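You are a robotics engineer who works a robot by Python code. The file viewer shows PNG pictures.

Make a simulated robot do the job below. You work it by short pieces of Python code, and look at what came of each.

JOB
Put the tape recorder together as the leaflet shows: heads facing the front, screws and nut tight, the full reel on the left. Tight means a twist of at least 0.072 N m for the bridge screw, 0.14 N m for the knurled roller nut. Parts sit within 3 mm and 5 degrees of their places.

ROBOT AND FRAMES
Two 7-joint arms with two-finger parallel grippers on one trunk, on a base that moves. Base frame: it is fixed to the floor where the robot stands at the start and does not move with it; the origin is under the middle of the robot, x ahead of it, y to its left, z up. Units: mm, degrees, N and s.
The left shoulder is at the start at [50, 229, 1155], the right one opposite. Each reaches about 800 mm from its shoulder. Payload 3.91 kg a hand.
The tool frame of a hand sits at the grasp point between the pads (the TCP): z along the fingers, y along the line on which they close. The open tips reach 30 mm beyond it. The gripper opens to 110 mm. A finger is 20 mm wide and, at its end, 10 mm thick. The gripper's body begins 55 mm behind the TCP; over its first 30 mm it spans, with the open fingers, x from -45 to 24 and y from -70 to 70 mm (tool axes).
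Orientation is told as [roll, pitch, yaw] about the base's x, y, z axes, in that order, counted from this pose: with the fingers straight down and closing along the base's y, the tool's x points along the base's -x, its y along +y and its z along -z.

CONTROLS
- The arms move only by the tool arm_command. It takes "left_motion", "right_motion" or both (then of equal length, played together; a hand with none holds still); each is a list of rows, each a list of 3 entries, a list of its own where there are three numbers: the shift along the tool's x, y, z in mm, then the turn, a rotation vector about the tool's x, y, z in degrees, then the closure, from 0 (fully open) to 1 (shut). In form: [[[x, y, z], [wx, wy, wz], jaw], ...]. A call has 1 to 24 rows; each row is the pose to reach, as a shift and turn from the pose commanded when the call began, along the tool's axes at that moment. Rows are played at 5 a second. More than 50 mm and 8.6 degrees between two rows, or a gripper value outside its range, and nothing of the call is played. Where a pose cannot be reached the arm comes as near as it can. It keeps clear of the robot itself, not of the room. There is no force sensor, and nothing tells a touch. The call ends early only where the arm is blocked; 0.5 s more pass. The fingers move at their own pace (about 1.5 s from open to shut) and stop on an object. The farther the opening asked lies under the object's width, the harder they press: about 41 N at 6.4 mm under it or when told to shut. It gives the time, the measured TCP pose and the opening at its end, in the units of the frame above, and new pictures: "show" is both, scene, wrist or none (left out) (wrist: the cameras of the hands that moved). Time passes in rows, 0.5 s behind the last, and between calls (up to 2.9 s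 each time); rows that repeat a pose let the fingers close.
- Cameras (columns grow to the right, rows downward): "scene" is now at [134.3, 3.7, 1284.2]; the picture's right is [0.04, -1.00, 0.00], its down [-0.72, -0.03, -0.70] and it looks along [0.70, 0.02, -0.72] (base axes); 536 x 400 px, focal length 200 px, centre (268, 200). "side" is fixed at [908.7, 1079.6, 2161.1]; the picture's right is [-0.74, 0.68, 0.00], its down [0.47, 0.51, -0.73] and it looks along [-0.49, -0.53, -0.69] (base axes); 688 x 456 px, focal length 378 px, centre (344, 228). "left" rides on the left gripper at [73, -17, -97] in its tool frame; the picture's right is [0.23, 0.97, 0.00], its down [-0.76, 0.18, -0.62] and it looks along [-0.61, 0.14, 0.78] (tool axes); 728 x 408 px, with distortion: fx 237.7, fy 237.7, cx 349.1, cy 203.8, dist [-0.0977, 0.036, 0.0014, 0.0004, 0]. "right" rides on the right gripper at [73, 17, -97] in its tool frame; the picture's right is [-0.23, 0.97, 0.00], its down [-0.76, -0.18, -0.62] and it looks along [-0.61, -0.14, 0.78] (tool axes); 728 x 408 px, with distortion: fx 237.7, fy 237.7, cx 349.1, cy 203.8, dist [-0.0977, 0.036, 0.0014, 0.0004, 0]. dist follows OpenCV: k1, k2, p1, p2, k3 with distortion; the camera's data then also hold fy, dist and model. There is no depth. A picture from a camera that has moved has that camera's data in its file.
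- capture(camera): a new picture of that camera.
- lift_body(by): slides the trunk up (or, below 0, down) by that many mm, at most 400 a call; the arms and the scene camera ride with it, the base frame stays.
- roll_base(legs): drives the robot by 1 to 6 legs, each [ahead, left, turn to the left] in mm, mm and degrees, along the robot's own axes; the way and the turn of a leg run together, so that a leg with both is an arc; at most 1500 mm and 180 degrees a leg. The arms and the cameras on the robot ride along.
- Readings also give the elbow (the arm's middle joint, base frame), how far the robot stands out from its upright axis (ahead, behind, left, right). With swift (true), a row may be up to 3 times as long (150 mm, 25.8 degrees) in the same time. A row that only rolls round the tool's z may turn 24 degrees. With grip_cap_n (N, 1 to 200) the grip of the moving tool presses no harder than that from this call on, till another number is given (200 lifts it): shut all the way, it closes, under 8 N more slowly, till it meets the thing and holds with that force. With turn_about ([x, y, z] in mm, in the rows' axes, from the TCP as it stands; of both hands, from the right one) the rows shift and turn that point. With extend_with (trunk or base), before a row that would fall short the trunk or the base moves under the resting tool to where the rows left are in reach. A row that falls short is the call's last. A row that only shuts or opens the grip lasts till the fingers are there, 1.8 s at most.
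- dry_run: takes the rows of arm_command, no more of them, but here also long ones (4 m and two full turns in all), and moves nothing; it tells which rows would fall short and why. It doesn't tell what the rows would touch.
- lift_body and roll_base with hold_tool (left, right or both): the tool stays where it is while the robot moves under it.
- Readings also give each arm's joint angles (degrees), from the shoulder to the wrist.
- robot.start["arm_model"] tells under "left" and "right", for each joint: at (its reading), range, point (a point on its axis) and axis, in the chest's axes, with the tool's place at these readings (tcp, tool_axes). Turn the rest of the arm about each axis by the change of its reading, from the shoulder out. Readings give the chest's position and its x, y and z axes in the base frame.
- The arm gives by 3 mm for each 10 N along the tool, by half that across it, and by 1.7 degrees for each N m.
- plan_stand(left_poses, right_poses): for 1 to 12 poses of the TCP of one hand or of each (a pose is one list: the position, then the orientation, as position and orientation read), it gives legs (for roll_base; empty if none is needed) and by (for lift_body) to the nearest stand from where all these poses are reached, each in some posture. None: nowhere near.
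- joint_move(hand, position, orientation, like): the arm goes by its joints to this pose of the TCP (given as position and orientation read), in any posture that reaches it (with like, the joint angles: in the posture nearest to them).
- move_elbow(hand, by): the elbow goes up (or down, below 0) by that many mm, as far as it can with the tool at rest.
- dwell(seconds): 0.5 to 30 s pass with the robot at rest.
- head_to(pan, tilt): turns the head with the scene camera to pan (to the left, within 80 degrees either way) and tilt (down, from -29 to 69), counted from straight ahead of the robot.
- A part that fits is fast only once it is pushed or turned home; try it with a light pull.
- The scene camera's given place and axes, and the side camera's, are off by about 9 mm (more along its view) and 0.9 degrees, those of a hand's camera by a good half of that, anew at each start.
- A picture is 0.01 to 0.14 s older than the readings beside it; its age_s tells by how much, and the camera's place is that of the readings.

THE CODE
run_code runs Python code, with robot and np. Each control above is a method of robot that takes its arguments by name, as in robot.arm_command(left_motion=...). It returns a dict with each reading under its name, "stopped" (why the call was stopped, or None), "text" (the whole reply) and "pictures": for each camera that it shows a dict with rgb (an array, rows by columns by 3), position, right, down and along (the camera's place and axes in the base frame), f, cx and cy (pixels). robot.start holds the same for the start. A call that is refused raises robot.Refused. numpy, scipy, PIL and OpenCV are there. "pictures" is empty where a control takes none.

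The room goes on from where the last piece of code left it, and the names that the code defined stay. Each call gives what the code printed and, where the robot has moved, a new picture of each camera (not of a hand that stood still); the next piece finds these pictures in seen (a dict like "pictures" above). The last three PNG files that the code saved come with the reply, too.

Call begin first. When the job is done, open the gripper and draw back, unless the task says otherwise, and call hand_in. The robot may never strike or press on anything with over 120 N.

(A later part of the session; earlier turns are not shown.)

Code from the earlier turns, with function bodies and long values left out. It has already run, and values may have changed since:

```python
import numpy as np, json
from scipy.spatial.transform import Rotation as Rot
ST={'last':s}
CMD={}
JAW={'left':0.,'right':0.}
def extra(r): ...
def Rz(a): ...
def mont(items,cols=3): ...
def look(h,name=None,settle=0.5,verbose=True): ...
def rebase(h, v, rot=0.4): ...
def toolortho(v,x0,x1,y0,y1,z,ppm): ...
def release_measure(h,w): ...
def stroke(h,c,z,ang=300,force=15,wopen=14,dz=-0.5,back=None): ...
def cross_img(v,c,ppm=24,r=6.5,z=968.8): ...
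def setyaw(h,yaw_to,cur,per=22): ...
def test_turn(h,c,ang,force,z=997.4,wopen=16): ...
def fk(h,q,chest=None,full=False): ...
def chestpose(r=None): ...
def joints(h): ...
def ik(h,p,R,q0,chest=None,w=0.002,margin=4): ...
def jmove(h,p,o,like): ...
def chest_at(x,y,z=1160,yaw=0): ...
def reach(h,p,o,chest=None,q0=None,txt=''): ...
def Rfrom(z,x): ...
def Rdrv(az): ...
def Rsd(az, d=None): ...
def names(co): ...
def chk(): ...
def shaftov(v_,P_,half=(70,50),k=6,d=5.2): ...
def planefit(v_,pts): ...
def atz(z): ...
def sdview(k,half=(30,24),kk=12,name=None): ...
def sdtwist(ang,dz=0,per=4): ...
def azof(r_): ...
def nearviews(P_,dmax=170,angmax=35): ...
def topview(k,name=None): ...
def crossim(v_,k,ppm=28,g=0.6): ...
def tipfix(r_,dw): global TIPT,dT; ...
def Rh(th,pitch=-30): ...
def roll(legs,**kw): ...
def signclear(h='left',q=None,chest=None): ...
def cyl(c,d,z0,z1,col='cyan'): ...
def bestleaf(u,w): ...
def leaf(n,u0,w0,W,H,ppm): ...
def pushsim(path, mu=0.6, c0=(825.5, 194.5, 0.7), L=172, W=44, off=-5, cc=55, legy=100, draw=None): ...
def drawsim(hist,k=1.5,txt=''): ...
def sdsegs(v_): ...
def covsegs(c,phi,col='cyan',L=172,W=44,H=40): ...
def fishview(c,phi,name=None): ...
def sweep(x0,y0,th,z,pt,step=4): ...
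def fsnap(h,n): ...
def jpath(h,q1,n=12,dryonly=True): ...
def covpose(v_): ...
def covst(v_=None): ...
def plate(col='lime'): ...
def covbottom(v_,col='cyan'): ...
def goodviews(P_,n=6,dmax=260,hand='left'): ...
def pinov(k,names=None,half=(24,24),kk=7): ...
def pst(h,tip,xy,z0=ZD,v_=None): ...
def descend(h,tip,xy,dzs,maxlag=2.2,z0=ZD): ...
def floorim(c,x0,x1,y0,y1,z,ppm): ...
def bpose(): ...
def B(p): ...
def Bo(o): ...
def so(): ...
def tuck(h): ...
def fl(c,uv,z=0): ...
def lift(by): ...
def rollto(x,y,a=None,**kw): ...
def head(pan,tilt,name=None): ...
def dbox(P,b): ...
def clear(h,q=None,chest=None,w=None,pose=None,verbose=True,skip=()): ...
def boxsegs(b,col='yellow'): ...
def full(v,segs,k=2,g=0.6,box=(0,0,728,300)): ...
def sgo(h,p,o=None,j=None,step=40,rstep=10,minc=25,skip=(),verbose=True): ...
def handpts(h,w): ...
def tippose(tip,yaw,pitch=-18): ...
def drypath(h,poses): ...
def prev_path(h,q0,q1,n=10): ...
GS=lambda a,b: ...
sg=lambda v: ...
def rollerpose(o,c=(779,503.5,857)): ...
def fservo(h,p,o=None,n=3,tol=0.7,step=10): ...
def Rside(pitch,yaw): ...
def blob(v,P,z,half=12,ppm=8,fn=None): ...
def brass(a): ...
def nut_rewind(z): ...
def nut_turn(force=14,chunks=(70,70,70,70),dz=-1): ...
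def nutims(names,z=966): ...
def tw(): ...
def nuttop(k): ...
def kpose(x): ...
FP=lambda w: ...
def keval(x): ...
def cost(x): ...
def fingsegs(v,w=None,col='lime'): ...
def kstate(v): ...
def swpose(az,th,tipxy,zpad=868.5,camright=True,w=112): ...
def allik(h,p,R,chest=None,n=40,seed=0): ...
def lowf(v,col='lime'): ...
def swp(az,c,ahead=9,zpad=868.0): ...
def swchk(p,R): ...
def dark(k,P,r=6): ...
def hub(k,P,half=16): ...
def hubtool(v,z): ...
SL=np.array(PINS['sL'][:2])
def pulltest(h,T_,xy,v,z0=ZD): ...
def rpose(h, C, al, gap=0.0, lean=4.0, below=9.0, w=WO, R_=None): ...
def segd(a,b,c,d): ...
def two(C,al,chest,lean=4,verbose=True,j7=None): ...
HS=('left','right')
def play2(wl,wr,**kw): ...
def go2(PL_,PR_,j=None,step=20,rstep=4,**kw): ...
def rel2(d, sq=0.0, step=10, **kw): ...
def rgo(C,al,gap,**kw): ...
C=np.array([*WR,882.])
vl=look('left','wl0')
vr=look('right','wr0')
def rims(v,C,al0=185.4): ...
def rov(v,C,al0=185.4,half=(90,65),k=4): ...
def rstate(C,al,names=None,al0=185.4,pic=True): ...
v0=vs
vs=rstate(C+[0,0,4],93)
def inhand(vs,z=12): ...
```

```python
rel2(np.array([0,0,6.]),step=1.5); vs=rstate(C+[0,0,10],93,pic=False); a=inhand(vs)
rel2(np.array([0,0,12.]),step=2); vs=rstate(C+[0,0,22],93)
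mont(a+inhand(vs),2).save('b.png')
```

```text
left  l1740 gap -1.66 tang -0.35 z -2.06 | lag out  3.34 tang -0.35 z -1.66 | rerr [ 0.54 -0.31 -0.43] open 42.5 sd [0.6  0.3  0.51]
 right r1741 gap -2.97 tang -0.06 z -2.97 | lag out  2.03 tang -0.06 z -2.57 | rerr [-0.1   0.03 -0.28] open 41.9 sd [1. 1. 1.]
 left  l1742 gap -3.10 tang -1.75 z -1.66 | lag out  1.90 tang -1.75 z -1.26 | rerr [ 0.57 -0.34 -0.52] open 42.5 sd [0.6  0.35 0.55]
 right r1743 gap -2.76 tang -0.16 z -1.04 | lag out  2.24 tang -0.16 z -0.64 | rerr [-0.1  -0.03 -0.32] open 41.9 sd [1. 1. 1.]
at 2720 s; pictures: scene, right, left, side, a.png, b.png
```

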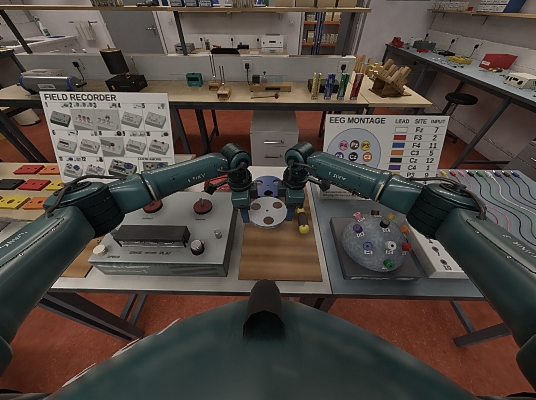

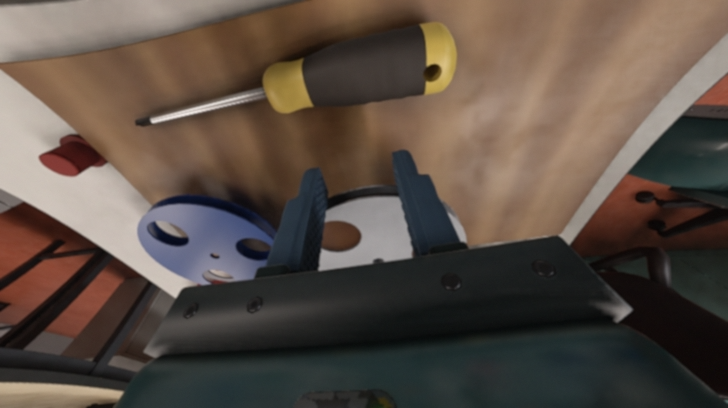

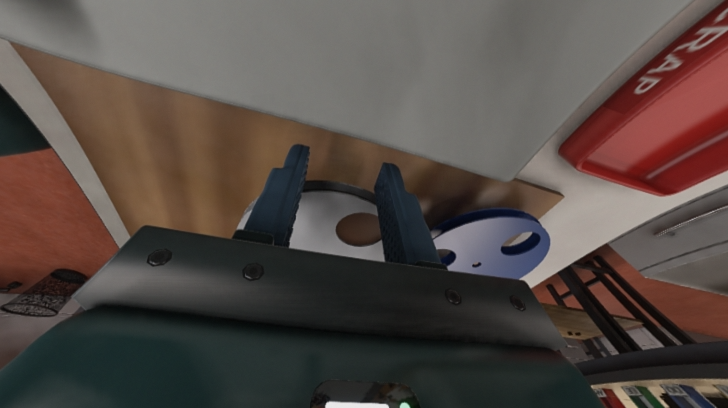

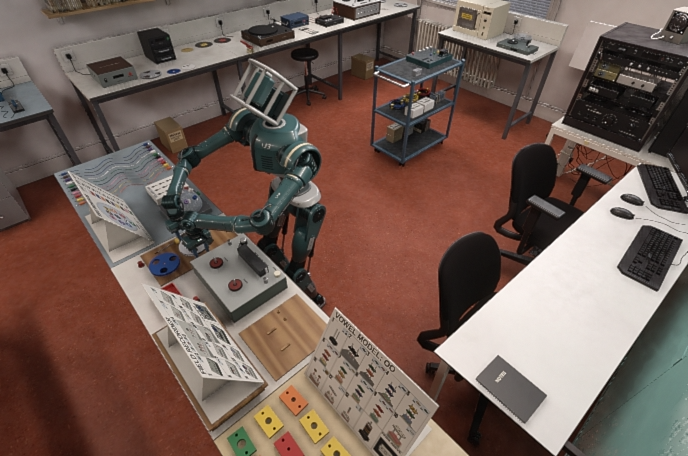

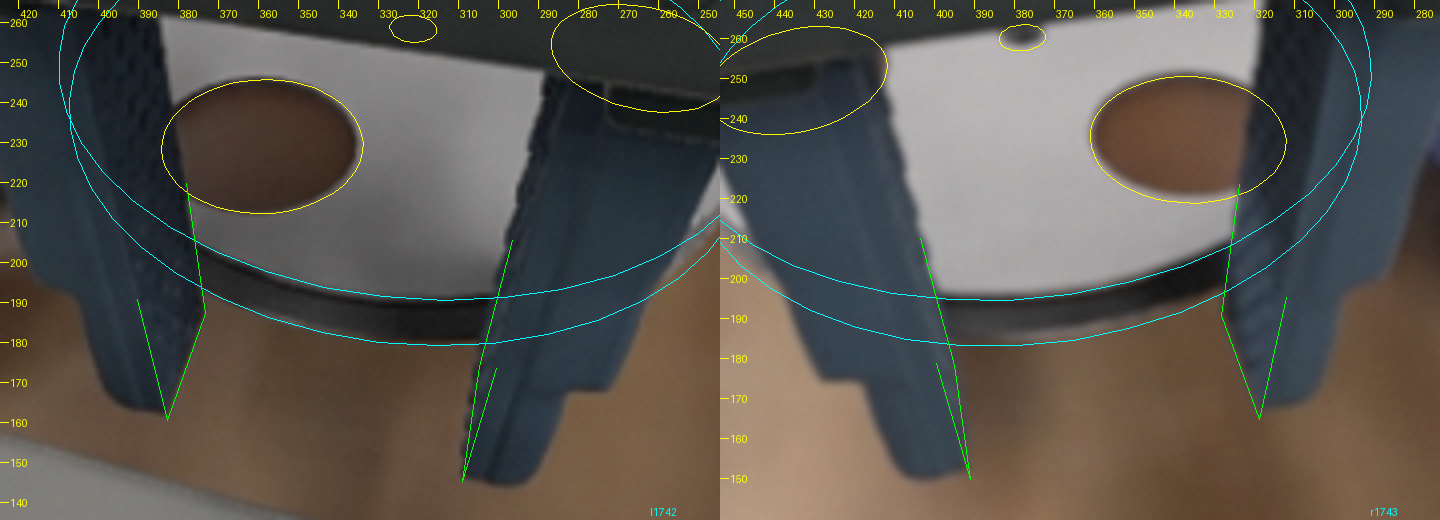

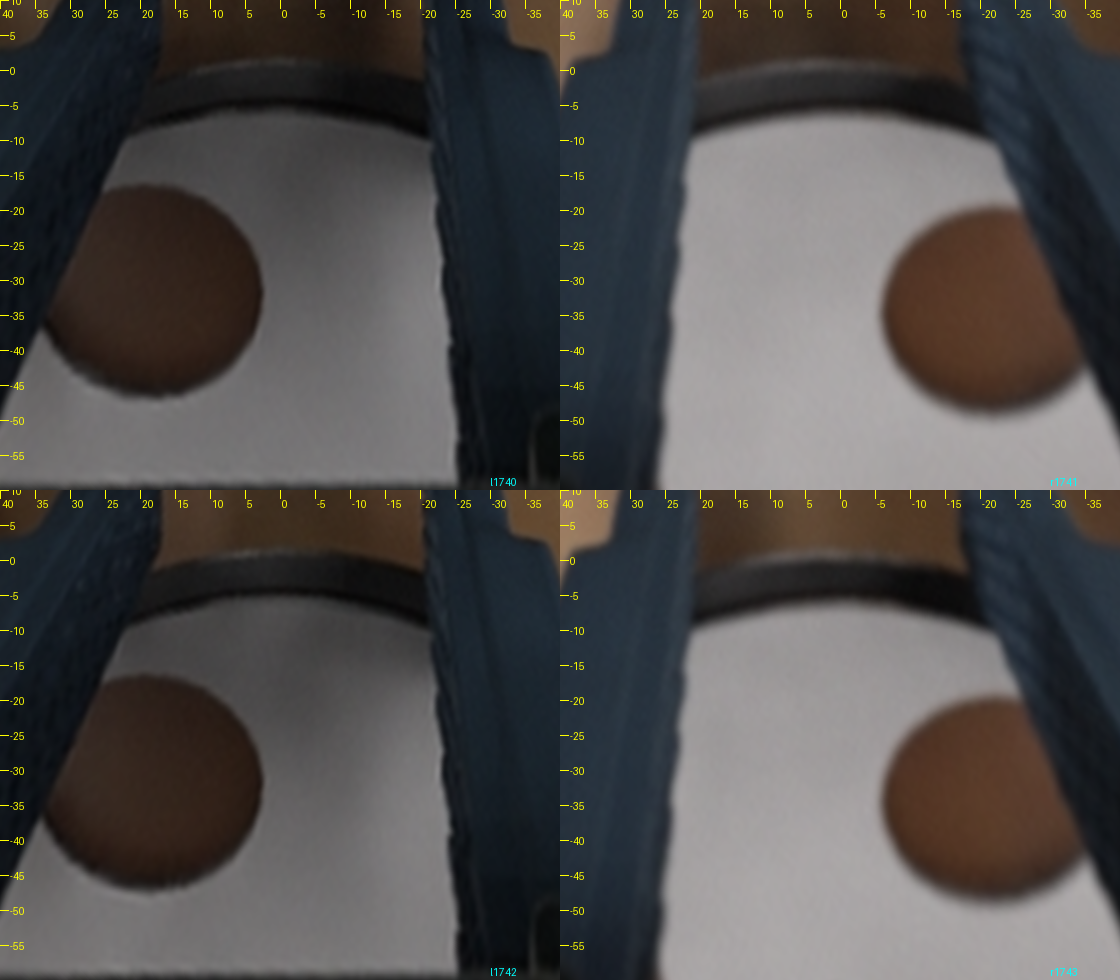

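```python
rel2(np.array([0,0,40.]),sq=0.5,step=6); vs=rstate(C+[0,0,62],93,pic=False)
rel2(np.array([0,0,62.]),step=8); vs=rstate(C+[0,0,124],93)
mont(inhand(vs),2).save('b.png'); so()
for h in HS: clear(h); print(joints(h))
```

```text
left  l1744 gap -2.74 tang -0.84 z -2.56 | lag out  2.76 tang -0.84 z -2.16 | rerr [ 0.65 -0.25 -0.55] open 42.5 sd [0.56 0.35 0.58]
 right r1745 gap -2.05 tang -0.04 z -2.41 | lag out  3.45 tang -0.04 z -2.01 | rerr [-0.21 -0.04 -0.5 ] open 41.9 sd [0.56 0.57 0.58]
 left  l1746 gap -2.29 tang -0.40 z -0.83 | lag out  3.21 tang -0.40 z -0.43 | rerr [ 0.67 -0.25 -0.4 ] open 42.5 sd [0.55 0.41 0.63]
 right r1747 gap -2.42 tang -0.13 z -1.33 | lag out  3.08 tang -0.13 z -0.93 | rerr [-0.11  0.01 -0.42] open 41.9 sd [0.57 0.57 0.62]
stands out [596.0, 295.0, 384.0, 379.0] base [57.5, -249.8, -0.2] chest [57.0, -250.3, 1231.5]
  clear [(69, 'fing', 'deck'), (92, 'fing', 'guideR'), (102, 'fing', 'wreel'), (102, 'fing', 'platSR'), (117, 'fing', 'breel'), (118, 'fing', 'spR')] elbow [ 402.   64. 1181.]
[  79.3   19.7  -76.3   77.2 -100.7   94.3  148.4]
  clear [(103, 'fing', 'wreel'), (106, 'fing', 'sdrv'), (114, 'fing', 'breel'), (138, 'fing', 'boardR'), (142, 'fing', 'eeghead'), (145, 'fing', 'ours')] elbow [ 402. -561. 1181.]
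[  79.4   18.5  -75.7   74.1 -100.3   94.5  140.9]
at 2726 s; pictures: scene, right, left, side, a.png, b.png
```

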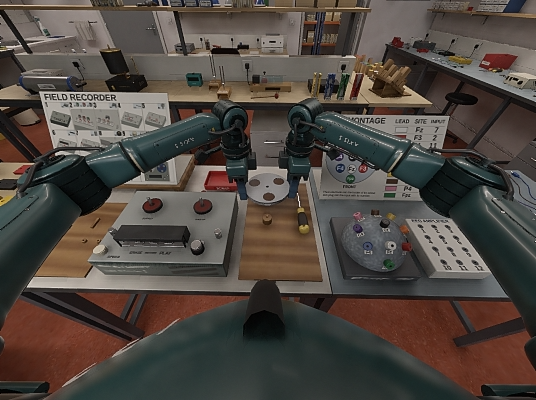

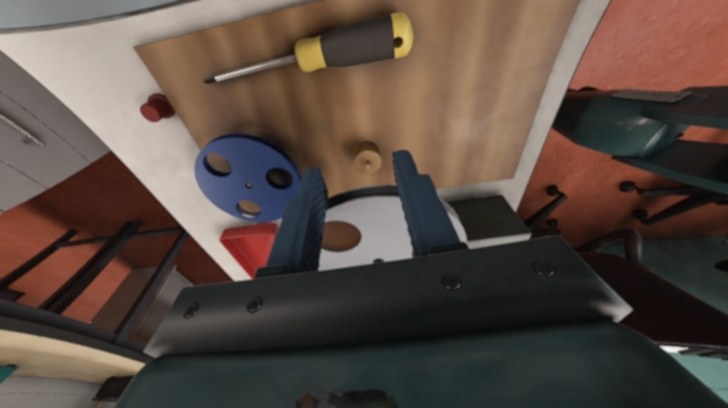

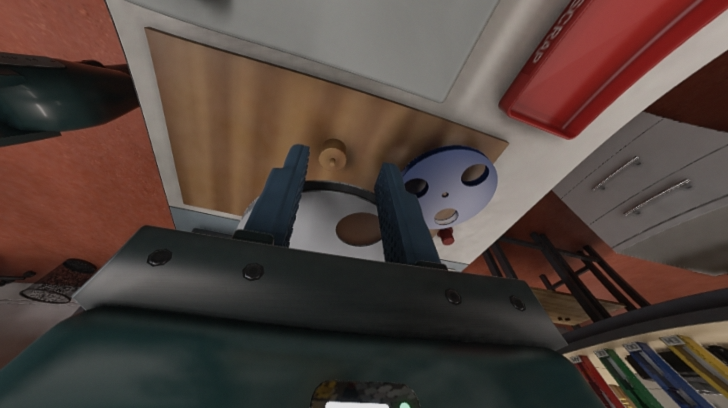

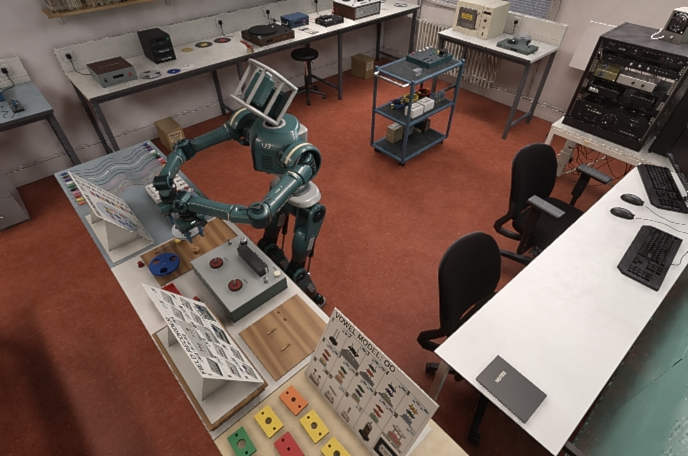

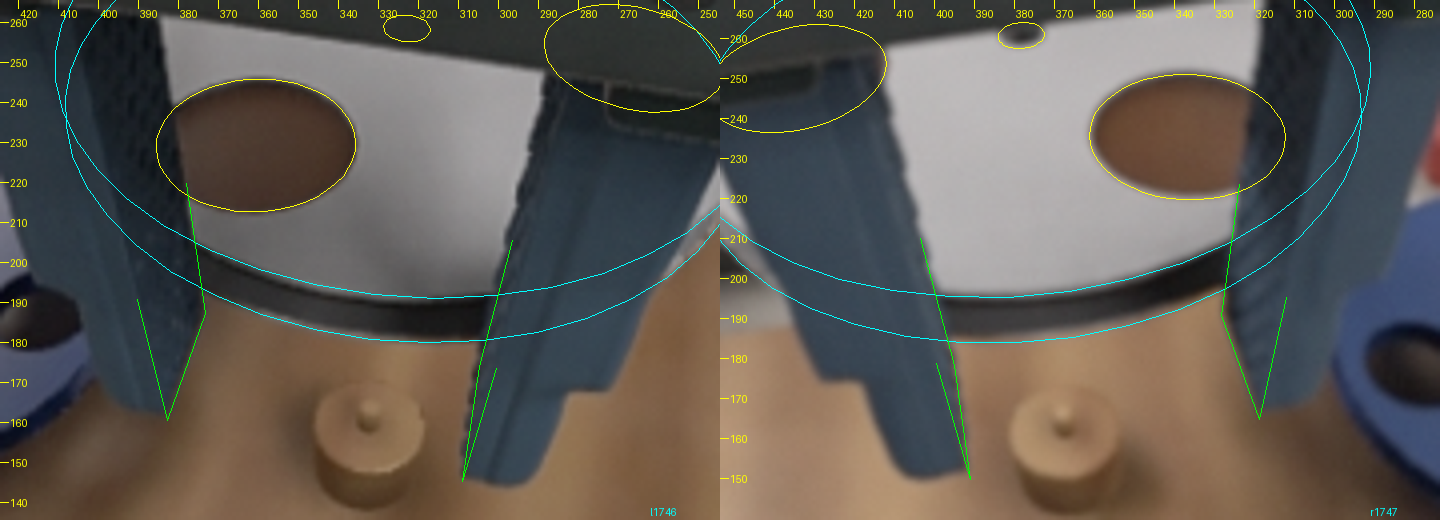

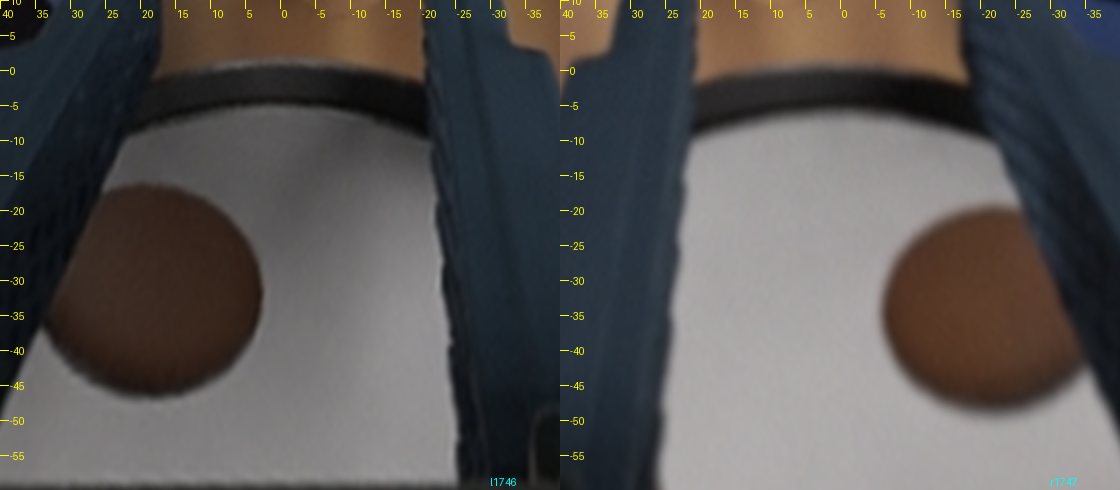

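```python
rel2(np.array([0,0,-106.]),step=10); vs=rstate(C+[0,0,18],93,pic=False)
def roll2(dx,dy):
    b0,a0=bpose(); old={h:[CMD[h][0].copy(),CMD[h][1].copy()] for h in HS}; c0,R0_=chestpose()
    d=Rz(-a0)@np.array([dx,dy,0.]); r=robot.roll_base(legs=[[float(d[0]),float(d[1]),0]]); ST['last']=r
    b1,a1=bpose(); Q=Rz(a1-a0)
    for h in HS: CMD[h]=[b1+Q@(old[h][0]-b0),Q@old[h][1]]
    print(r['stopped'],extra(r),'base moved',np.round(b1-b0,1),round(a1-a0,2)); return b1-b0
d=roll2(0,8); vs=rstate(C+[0,0,18]+d,93,pic=False)
mont(inhand(vs),2).save('b.png')
```

```text
left  l1748 gap -2.24 tang  0.38 z -1.81 | lag out  3.26 tang  0.38 z -1.41 | rerr [ 0.63 -0.27 -0.45] open 42.5 sd [0.7  0.69 0.69]
 right r1749 gap -2.02 tang  0.08 z -1.24 | lag out  3.48 tang  0.08 z -0.84 | rerr [-0.16 -0.   -0.32] open 41.9 sd [1. 1. 1.]
None [] base moved [ 1.7 11.6  0. ] 0.0
 left  l1750 gap -6.08 tang  1.87 z -2.45 | lag out -0.58 tang  1.87 z -2.05 | rerr [ 0.61 -0.27 -0.44] open 42.5 sd [0.68 0.61 0.66]
 right r1751 gap  1.27 tang  2.71 z  0.49 | lag out  6.77 tang  2.71 z  0.89 | rerr [-0.14 -0.03 -0.32] open 41.9 sd [1. 1. 1.]
at 2731 s; pictures: scene, right, left, side, b.png
```

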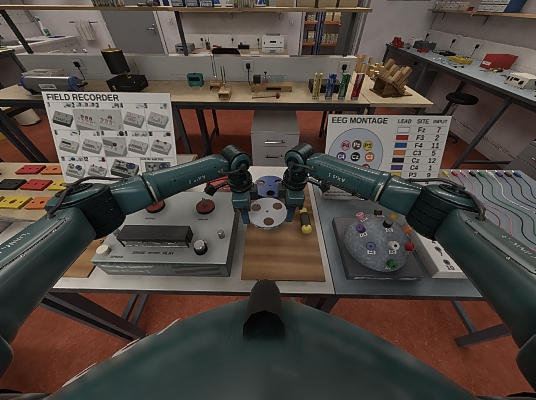

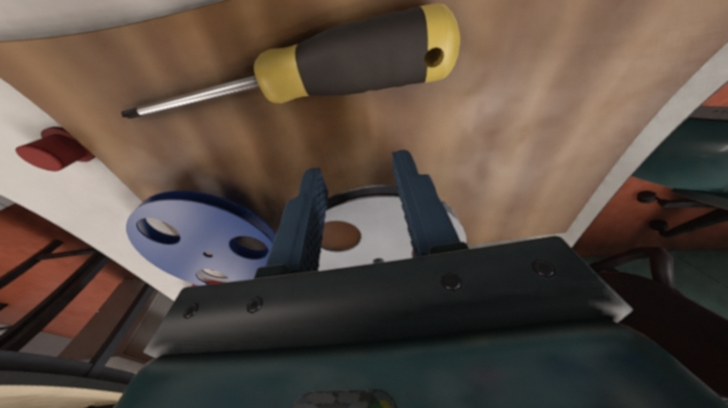

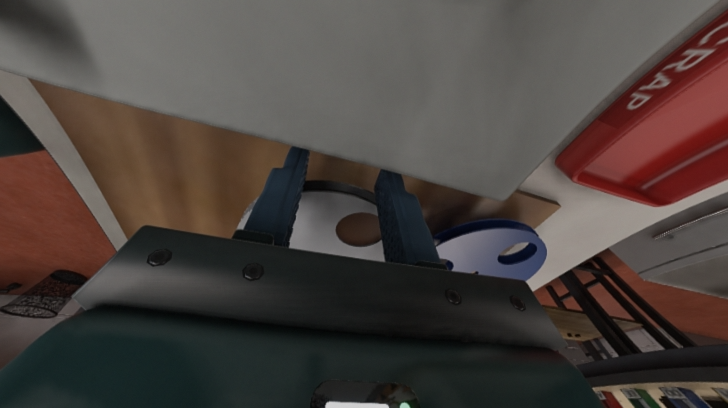

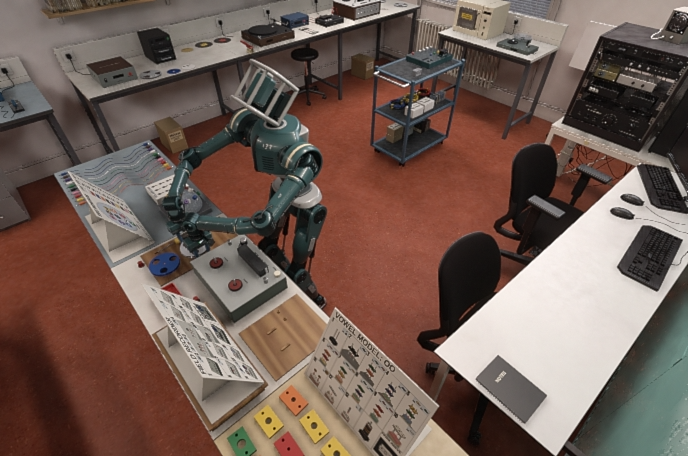

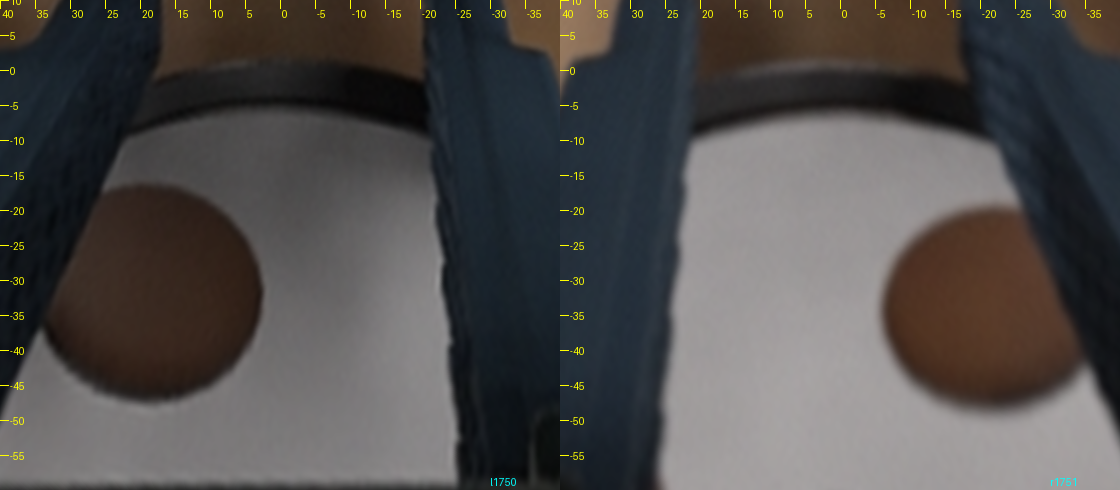

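```python
def recenter(vs):
    e=np.mean([v['T'][0]-CMD[h][0] for h,v in zip(HS,vs)],0)
    for h in HS: CMD[h][0]=CMD[h][0]+e
    return e
print(recenter(vs))
C2=C+[0,8,0]
rel2(np.array([0,0,2.]),step=2); vs=rstate(C2+[0,0,20],93,pic=False)
tilt=[Rot.from_matrix(v['T'][1]@CMD[h][1].T).as_rotvec(degrees=True)[0] for h,v in zip(HS,vs)]
print(tilt[0]-tilt[1])
if tilt[0]-tilt[1]>0.6:
    rel2(np.array([0,0,106.]),step=10); vs=rstate(C2+[0,0,126],93,pic=False)
mont(inhand(vs),2).save('b.png')
```

```text
[-2.09 -3.79 -0.58]
 left  l1752 gap -2.47 tang  0.45 z -2.08 | lag out  3.20 tang  0.05 z -1.10 | rerr [ 0.6  -0.26 -0.47] open 42.5 sd [0.7  0.7  0.69]
 right r1753 gap -1.88 tang  0.44 z -1.09 | lag out  3.45 tang  0.04 z -0.11 | rerr [-0.13  0.01 -0.42] open 42.2 sd [1. 1. 1.]
0.7298451598080091
 left  l1754 gap -2.85 tang -0.45 z -1.79 | lag out  2.82 tang -0.85 z -0.81 | rerr [ 0.53 -0.31 -0.48] open 42.5 sd [0.53 0.38 0.62]
 right r1755 gap -1.45 tang -0.47 z -1.01 | lag out  3.88 tang -0.87 z -0.03 | rerr [-0.13  0.07 -0.45] open 42.2 sd [0.57 0.56 0.62]
at 2736 s; pictures: scene, right, left, side, b.png
```

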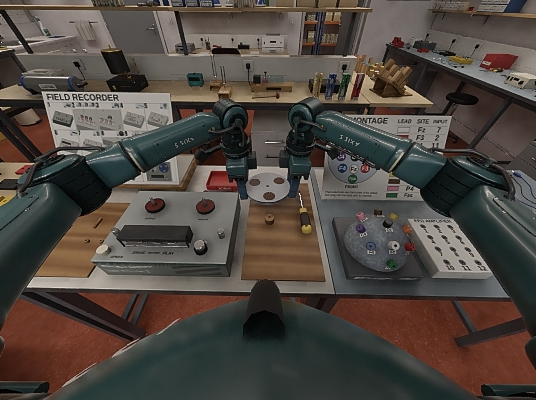

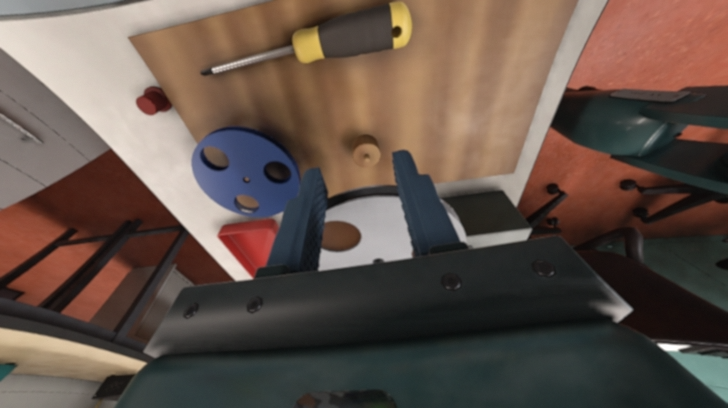

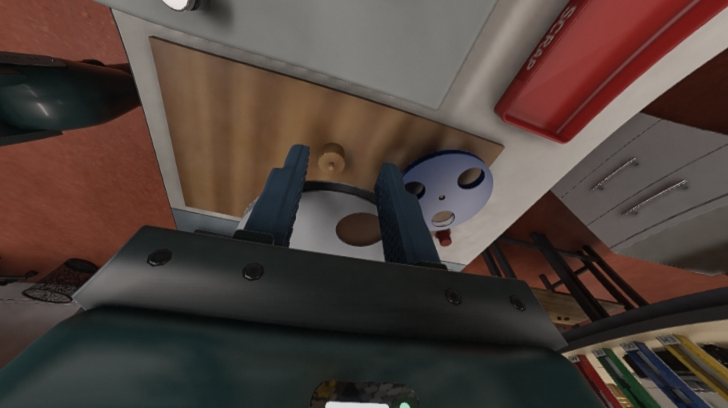

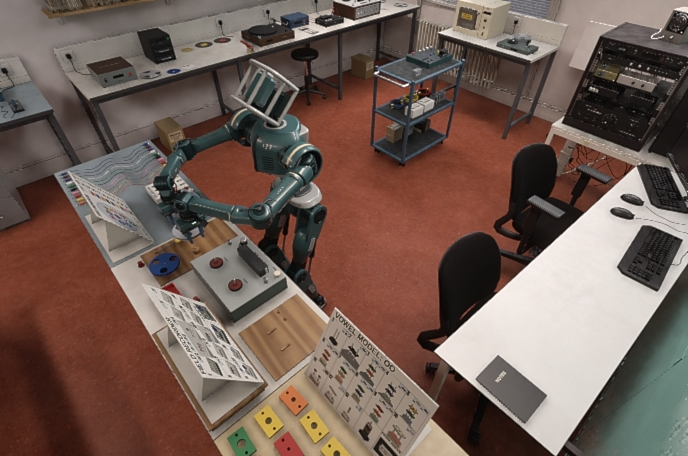

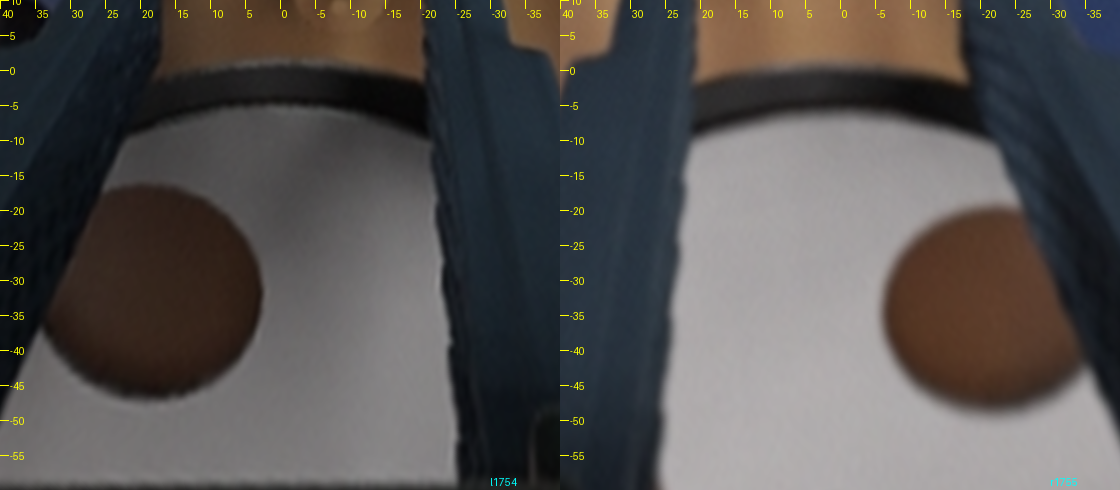

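```python
d=roll2(-7,345)
vs=[look(h) for h in HS]; print(recenter(vs))
def rcentre(vs):
    # reel's underside centre from the two hands' contact geometry
    cs=[]
    for v in vs:
        p,R=v['T']; cs.append(p+R@np.array([-10,0,22.]))
    return (cs[0]+cs[1])/2, np.degrees(np.arctan2(*(cs[0]-cs[1])[[1,0]])), cs[0][2]-cs[1][2], np.linalg.norm(cs[0]-cs[1])
print(rcentre(vs))
Cc=rcentre(vs)[0]
vs=rstate(Cc+[0,0,1.3],93)
mont(inhand(vs),2).save('b.png')
for h in HS: clear(h)
```

```text
None [] base moved [ -9.9 334.    0. ] 0.0
l1756: 181 feats (117 ok), 1 labels [0.1]; tcp [ 581.06  162.69 1027.68] o [  0.31  -3.44 -87.43] d=[0.03 0.46 0.64 0.06 0.1  0.05] sd=[0.22 0.11 0.09] vs cmd [ 3.6   7.43 -0.59]
r1757: 35 feats (29 ok), 0 labels []; tcp [ 587.89   24.59 1027.31] o [ 0.03 -4.05 92.66] d=[-0.17  0.92  0.42  0.01 -0.05  0.13] sd=[0.21 0.16 0.27] vs cmd [ 3.54  0.83 -0.95]
[ 3.57  4.13 -0.77]
(array([ 584.52,   93.75, 1006.2 ]), np.float64(92.8086927524543), np.float64(0.24567983222982548), np.float64(115.44405612987042))
 left  l1758 gap -2.25 tang -0.13 z -1.07 | lag out  3.36 tang -0.17 z  0.18 | rerr [ 0.56 -0.29 -0.4 ] open 42.5 sd [0.21 0.11 0.09]
 right r1759 gap -2.17 tang  0.24 z -1.39 | lag out  3.22 tang  0.20 z -0.14 | rerr [ 0.02  0.02 -0.35] open 42.2 sd [0.22 0.18 0.28]
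  clear [(52, 'fing', 'spL'), (55, 'fing', 'platSL'), (63, 'fing', 'deck'), (70, 'fing', 'guideL'), (73, 'upper', 'vsign'), (74, 'fing', 'cover')] elbow [ 396.  410. 1181.]
  clear [(61, 'fing', 'platSL'), (63, 'fing', 'deck'), (65, 'fing', 'spL'), (65, 'fing', 'platSR'), (69, 'fing', 'spR'), (77, 'fing', 'cover')] elbow [ 395. -215. 1181.]
at 2751 s; pictures: scene, right, left, side, a.png, b.png
```

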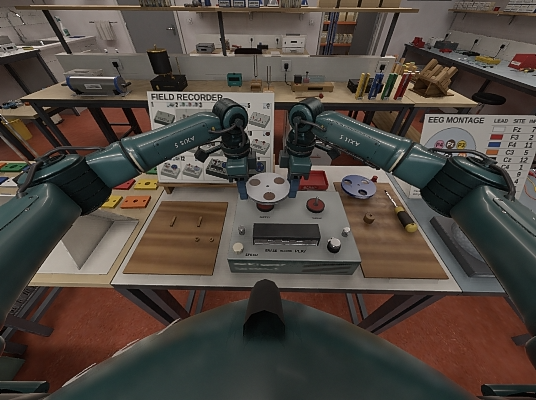

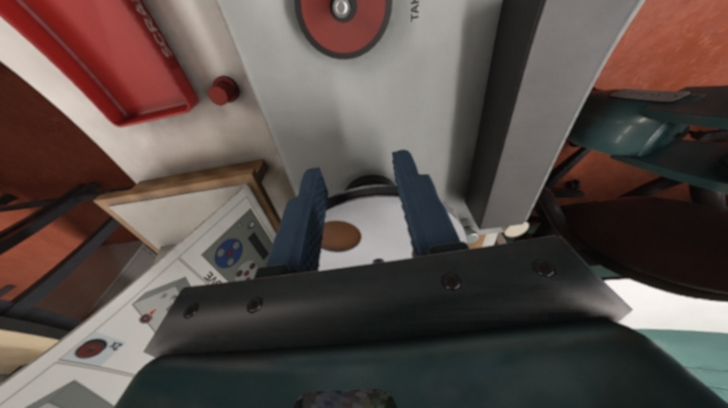

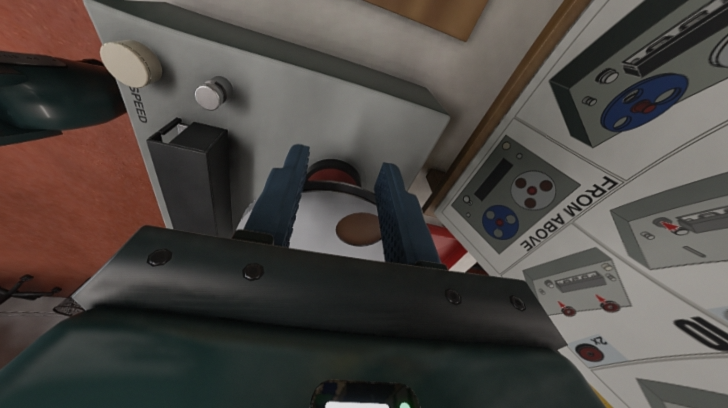

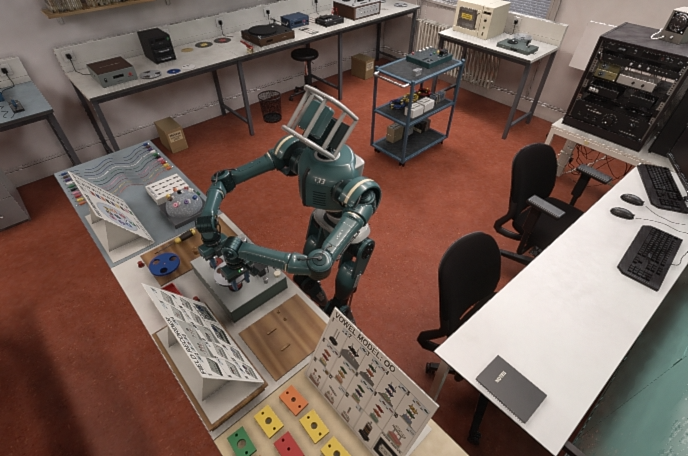

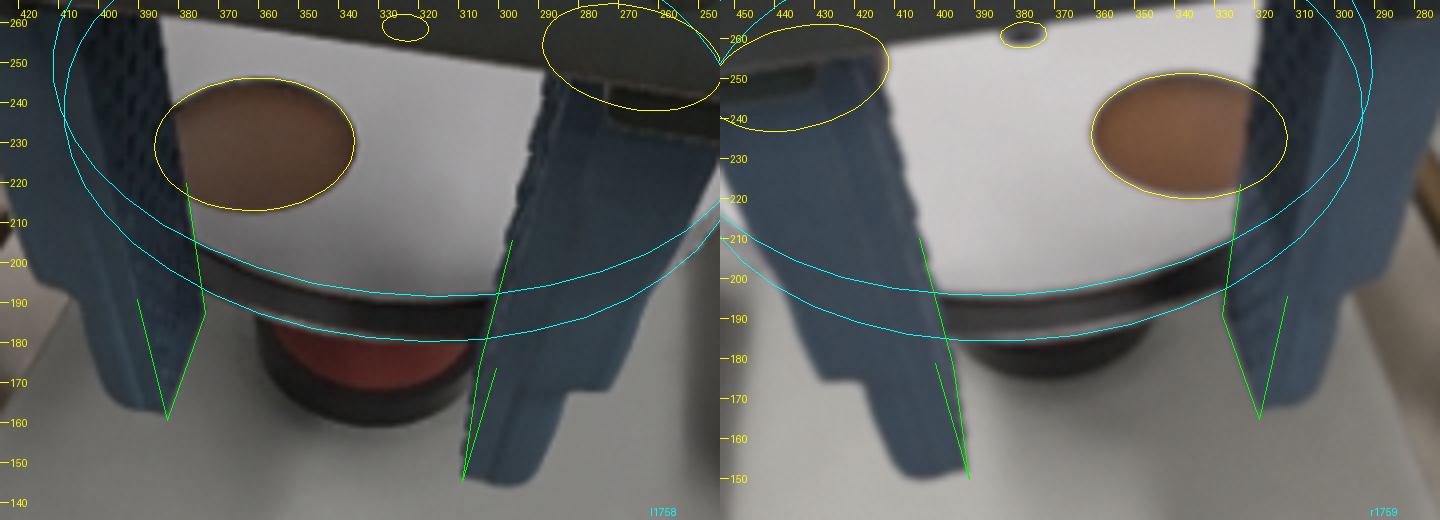

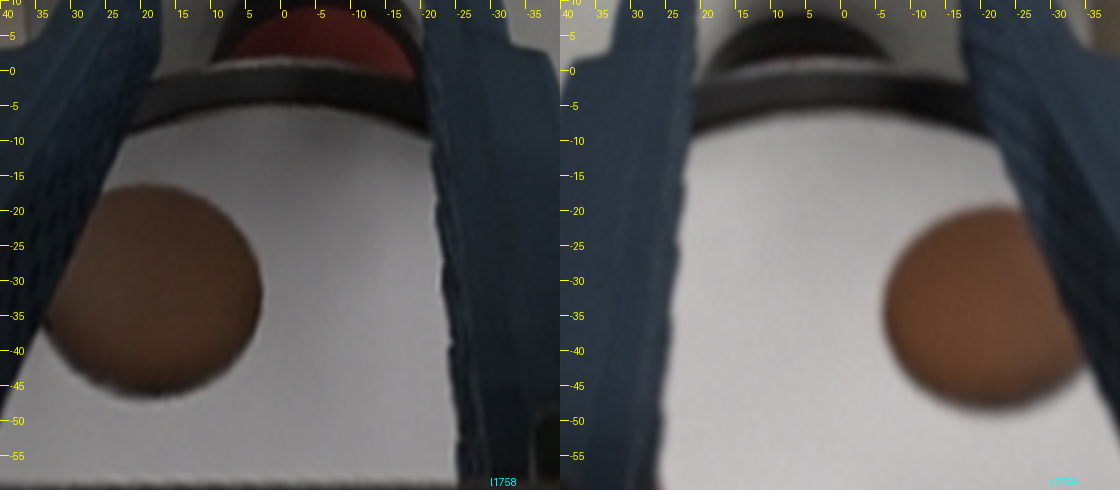

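```python
def rot2(ang,c,d=np.zeros(3),**kw):
    Q=Rz(ang); c=np.array(c,float); n=max(1,int(np.ceil(abs(ang)/1.5)),int(np.ceil(np.linalg.norm(d)/5))); W=[]
    for h in HS:
        p,R=CMD[h]; W.append([(c+Rz(ang*k/n)@(p-c)+np.array(d)*k/n,Rz(ang*k/n)@R,JAW[h]) for k in range(1,n+1)])
    return play2(*W,**kw)
DZ=1.3
def rst(T_,z0=947.,pic=False,al0=179):
    vs=[look(h,verbose=False) for h in HS]; c,al,dz,dist=rcentre(vs); c=c+[0,0,DZ]
    lag=[v['T'][0]-CMD[h][0] for h,v in zip(HS,vs)]; m=np.mean(lag,0); u=Rz(al)@[1,0,0]
    er=[Rot.from_matrix(v['T'][1]@CMD[h][1].T).as_rotvec(degrees=True)[0] for h,v in zip(HS,vs)]
    print(f" off {np.round(c[:2]-T_,2)} h {c[2]-z0:.2f} al {al:.1f} dz {dz:.2f} dist {dist:.1f} lag {np.round(m,2)} squeeze {(lag[0]-lag[1])@u:.1f} tilt {er[0]-er[1]:.2f} sd {[round(float(v.get('sd',np.ones(3))[:3].max()),2) for v in vs]}")
    if pic: mont([rov(v,c,al0) for v in vs],2).save('a.png')
    return dict(vs=vs,c=c,off=c[:2]-T_,h=c[2]-z0,lag=m,al=al)
SLc=SL+[0.1,-0.2]
rot2(-6.2,Cc,np.array([SLc[0]-Cc[0],SLc[1]-Cc[1],-10])); s=rst(SLc)
rel2(np.array([-round(s['off'][0]),-round(s['off'][1]),round(35.5-s['h'])]),step=5); s=rst(SLc,pic=True)
```

```text
off [-0.52  0.18] h 50.92 al 86.6 dz 0.07 dist 115.9 lag [-0.45  0.33  0.44] squeeze 6.9 tilt 0.71 sd [0.22, 0.38]
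 off [0.23 0.17] h 35.32 al 86.9 dz -0.68 dist 115.7 lag [-0.69  0.33 -0.17] squeeze 6.8 tilt 0.60 sd [0.25, 0.42]
at 2756 s; pictures: scene, right, left, side, a.png
```

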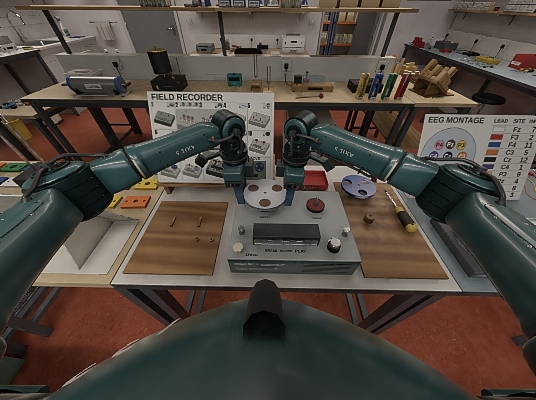

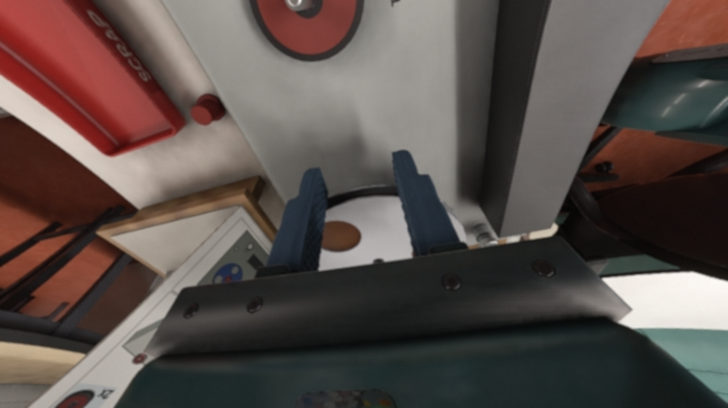

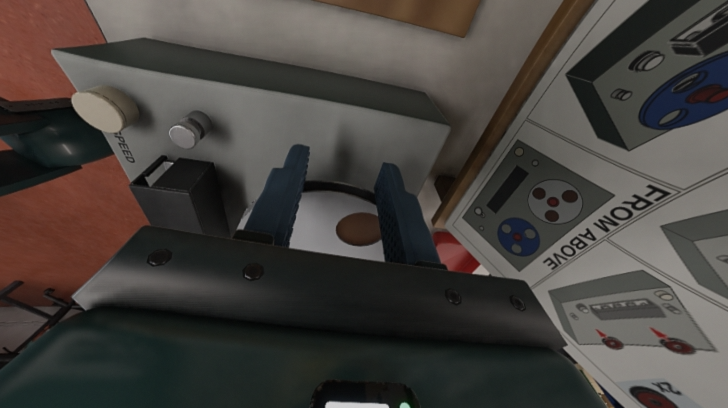

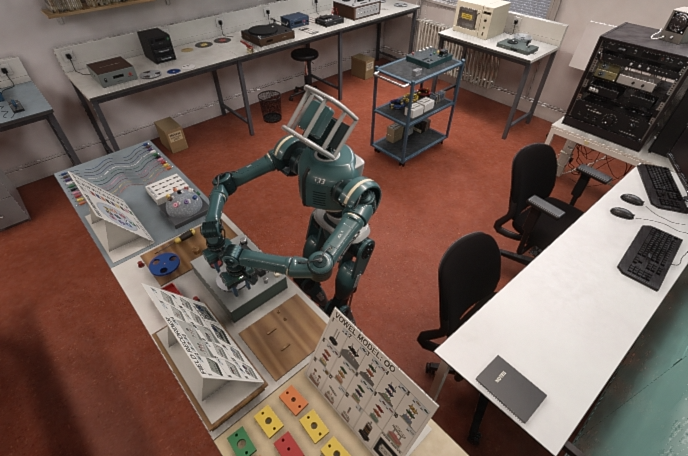

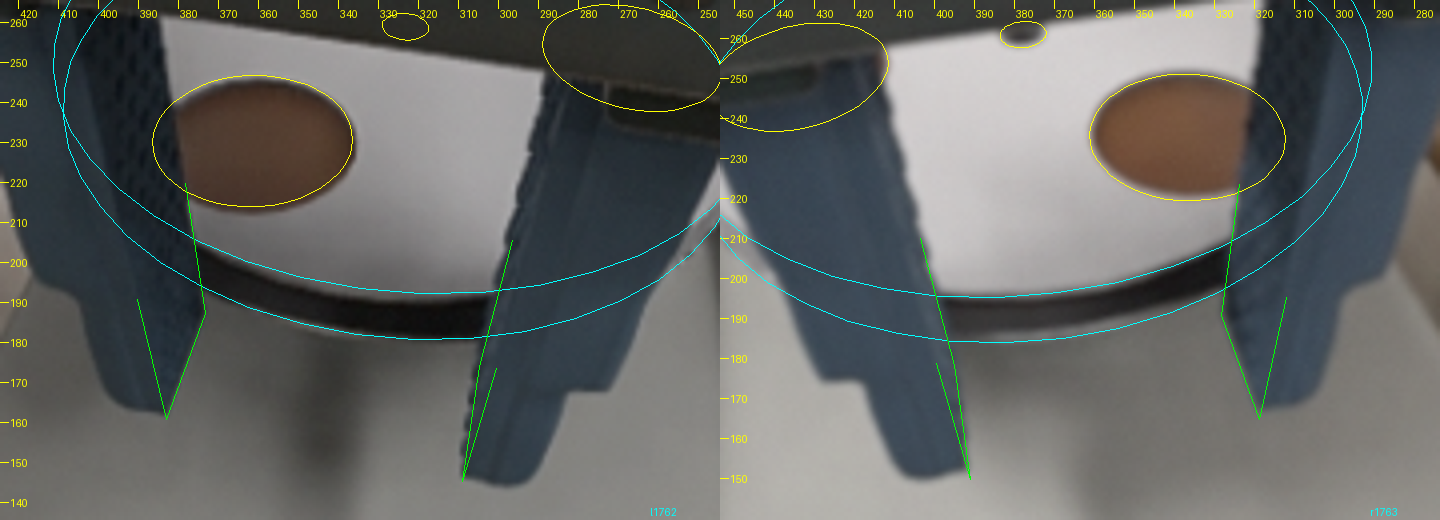

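```python
def rdesc(T_,dzs,maxlag=1.3,pic=True,al0=179):
    for dz in dzs:
        rel2(np.array([0,0,-dz]),step=1.5); s=rst(T_)
        if s['lag'][2]>maxlag: print('  contact'); break
    if pic: mont([rov(v,s['c'],al0) for v in s['vs']],2).save('a.png')
    return s
s=rdesc(SLc,[2,2,2,2,3,4])
```

```text
off [0.44 0.35] h 33.01 al 86.8 dz 0.12 dist 115.4 lag [-0.5   0.51 -0.48] squeeze 6.5 tilt 0.54 sd [0.24, 0.43]
 off [0.89 0.18] h 31.54 al 86.7 dz -0.97 dist 115.5 lag [-0.04  0.37  0.08] squeeze 6.5 tilt 0.80 sd [0.24, 0.39]
 off [0.44 0.21] h 29.77 al 86.5 dz -0.62 dist 115.3 lag [-0.47  0.38  0.3 ] squeeze 6.4 tilt 0.84 sd [0.25, 0.4]
 off [0.68 0.13] h 27.59 al 86.6 dz -0.37 dist 115.4 lag [-0.23  0.28  0.12] squeeze 6.5 tilt 0.77 sd [0.24, 0.37]
 off [0.78 0.17] h 25.24 al 86.9 dz -0.95 dist 115.3 lag [-0.14  0.31  0.77] squeeze 6.3 tilt 0.80 sd [0.22, 0.4]
 off [0.56 0.18] h 20.96 al 86.6 dz -1.01 dist 115.3 lag [-0.38  0.33  0.49] squeeze 6.4 tilt 0.81 sd [0.22, 0.39]
at 2766 s; pictures: scene, right, left, side, a.png
```

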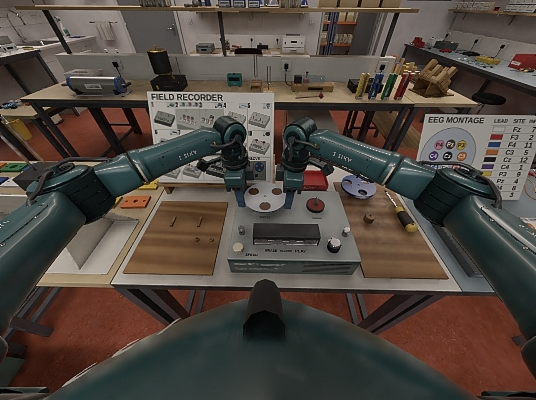

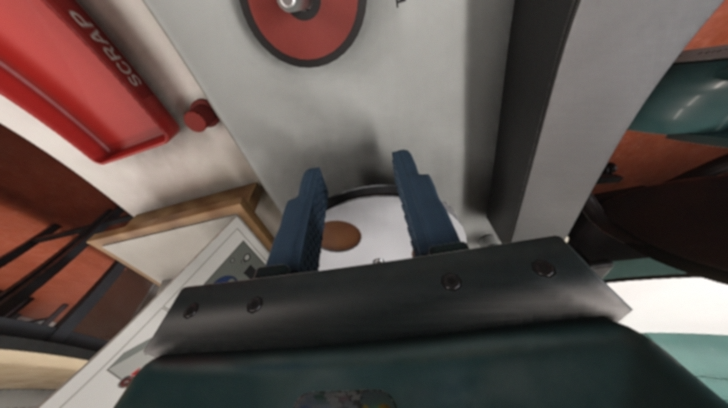

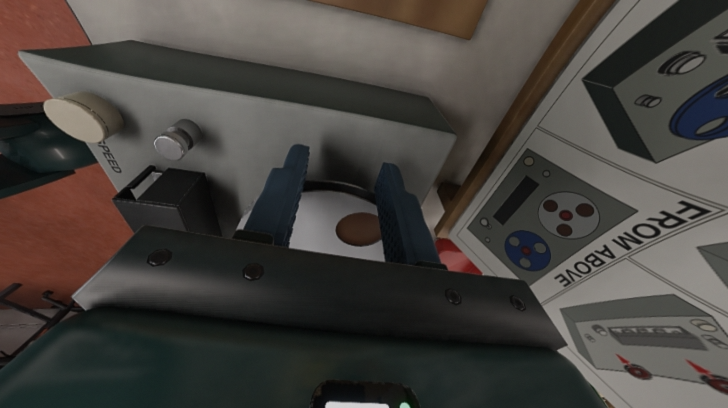

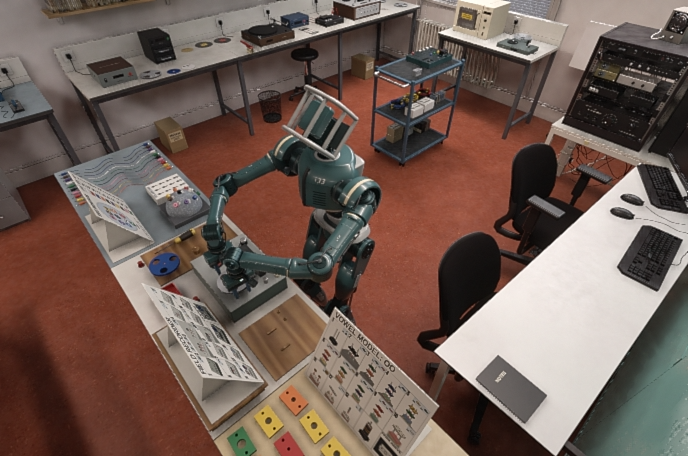

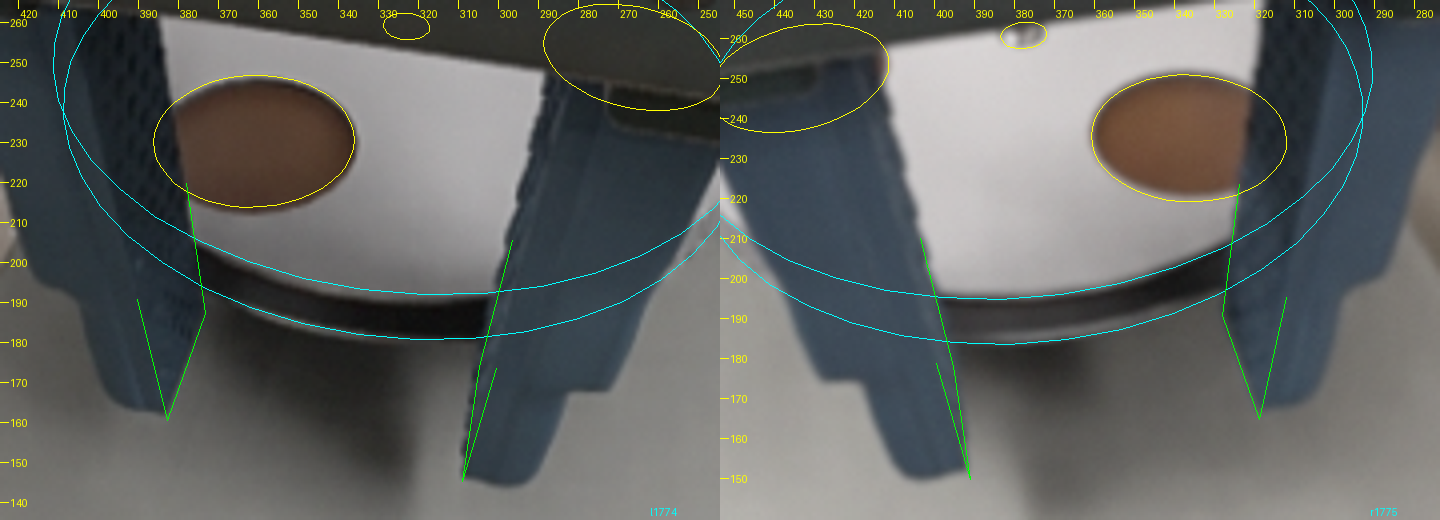

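```python
s=rdesc(SLc,[6,6,4,3,2,1,1],maxlag=1.5)
```

```text
off [ 0.52 -0.  ] h 14.96 al 86.3 dz 0.62 dist 115.7 lag [-0.38  0.13  0.5 ] squeeze 6.7 tilt 0.82 sd [0.22, 0.37]
 off [ 0.46 -0.03] h 8.30 al 86.6 dz -1.55 dist 115.5 lag [-0.46  0.09 -0.17] squeeze 6.5 tilt 0.78 sd [0.23, 0.41]
 off [ 0.57 -0.2 ] h 4.97 al 86.5 dz -1.14 dist 115.8 lag [-0.33 -0.09  0.48] squeeze 6.9 tilt 0.65 sd [0.25, 0.43]
 off [0.52 0.29] h 2.06 al 86.6 dz -1.58 dist 114.9 lag [-0.4   0.42  0.6 ] squeeze 5.9 tilt 0.87 sd [0.25, 0.5]
 off [0.58 0.11] h 0.70 al 86.6 dz -0.08 dist 115.1 lag [-0.35  0.25  1.23] squeeze 6.2 tilt 0.79 sd [0.24, 0.56]
 off [ 0.56 -0.  ] h 0.74 al 86.7 dz -0.07 dist 115.4 lag [-0.38  0.13  2.25] squeeze 6.5 tilt 0.58 sd [0.26, 0.56]
  contact
at 2777 s; pictures: scene, right, left, side, a.png
```

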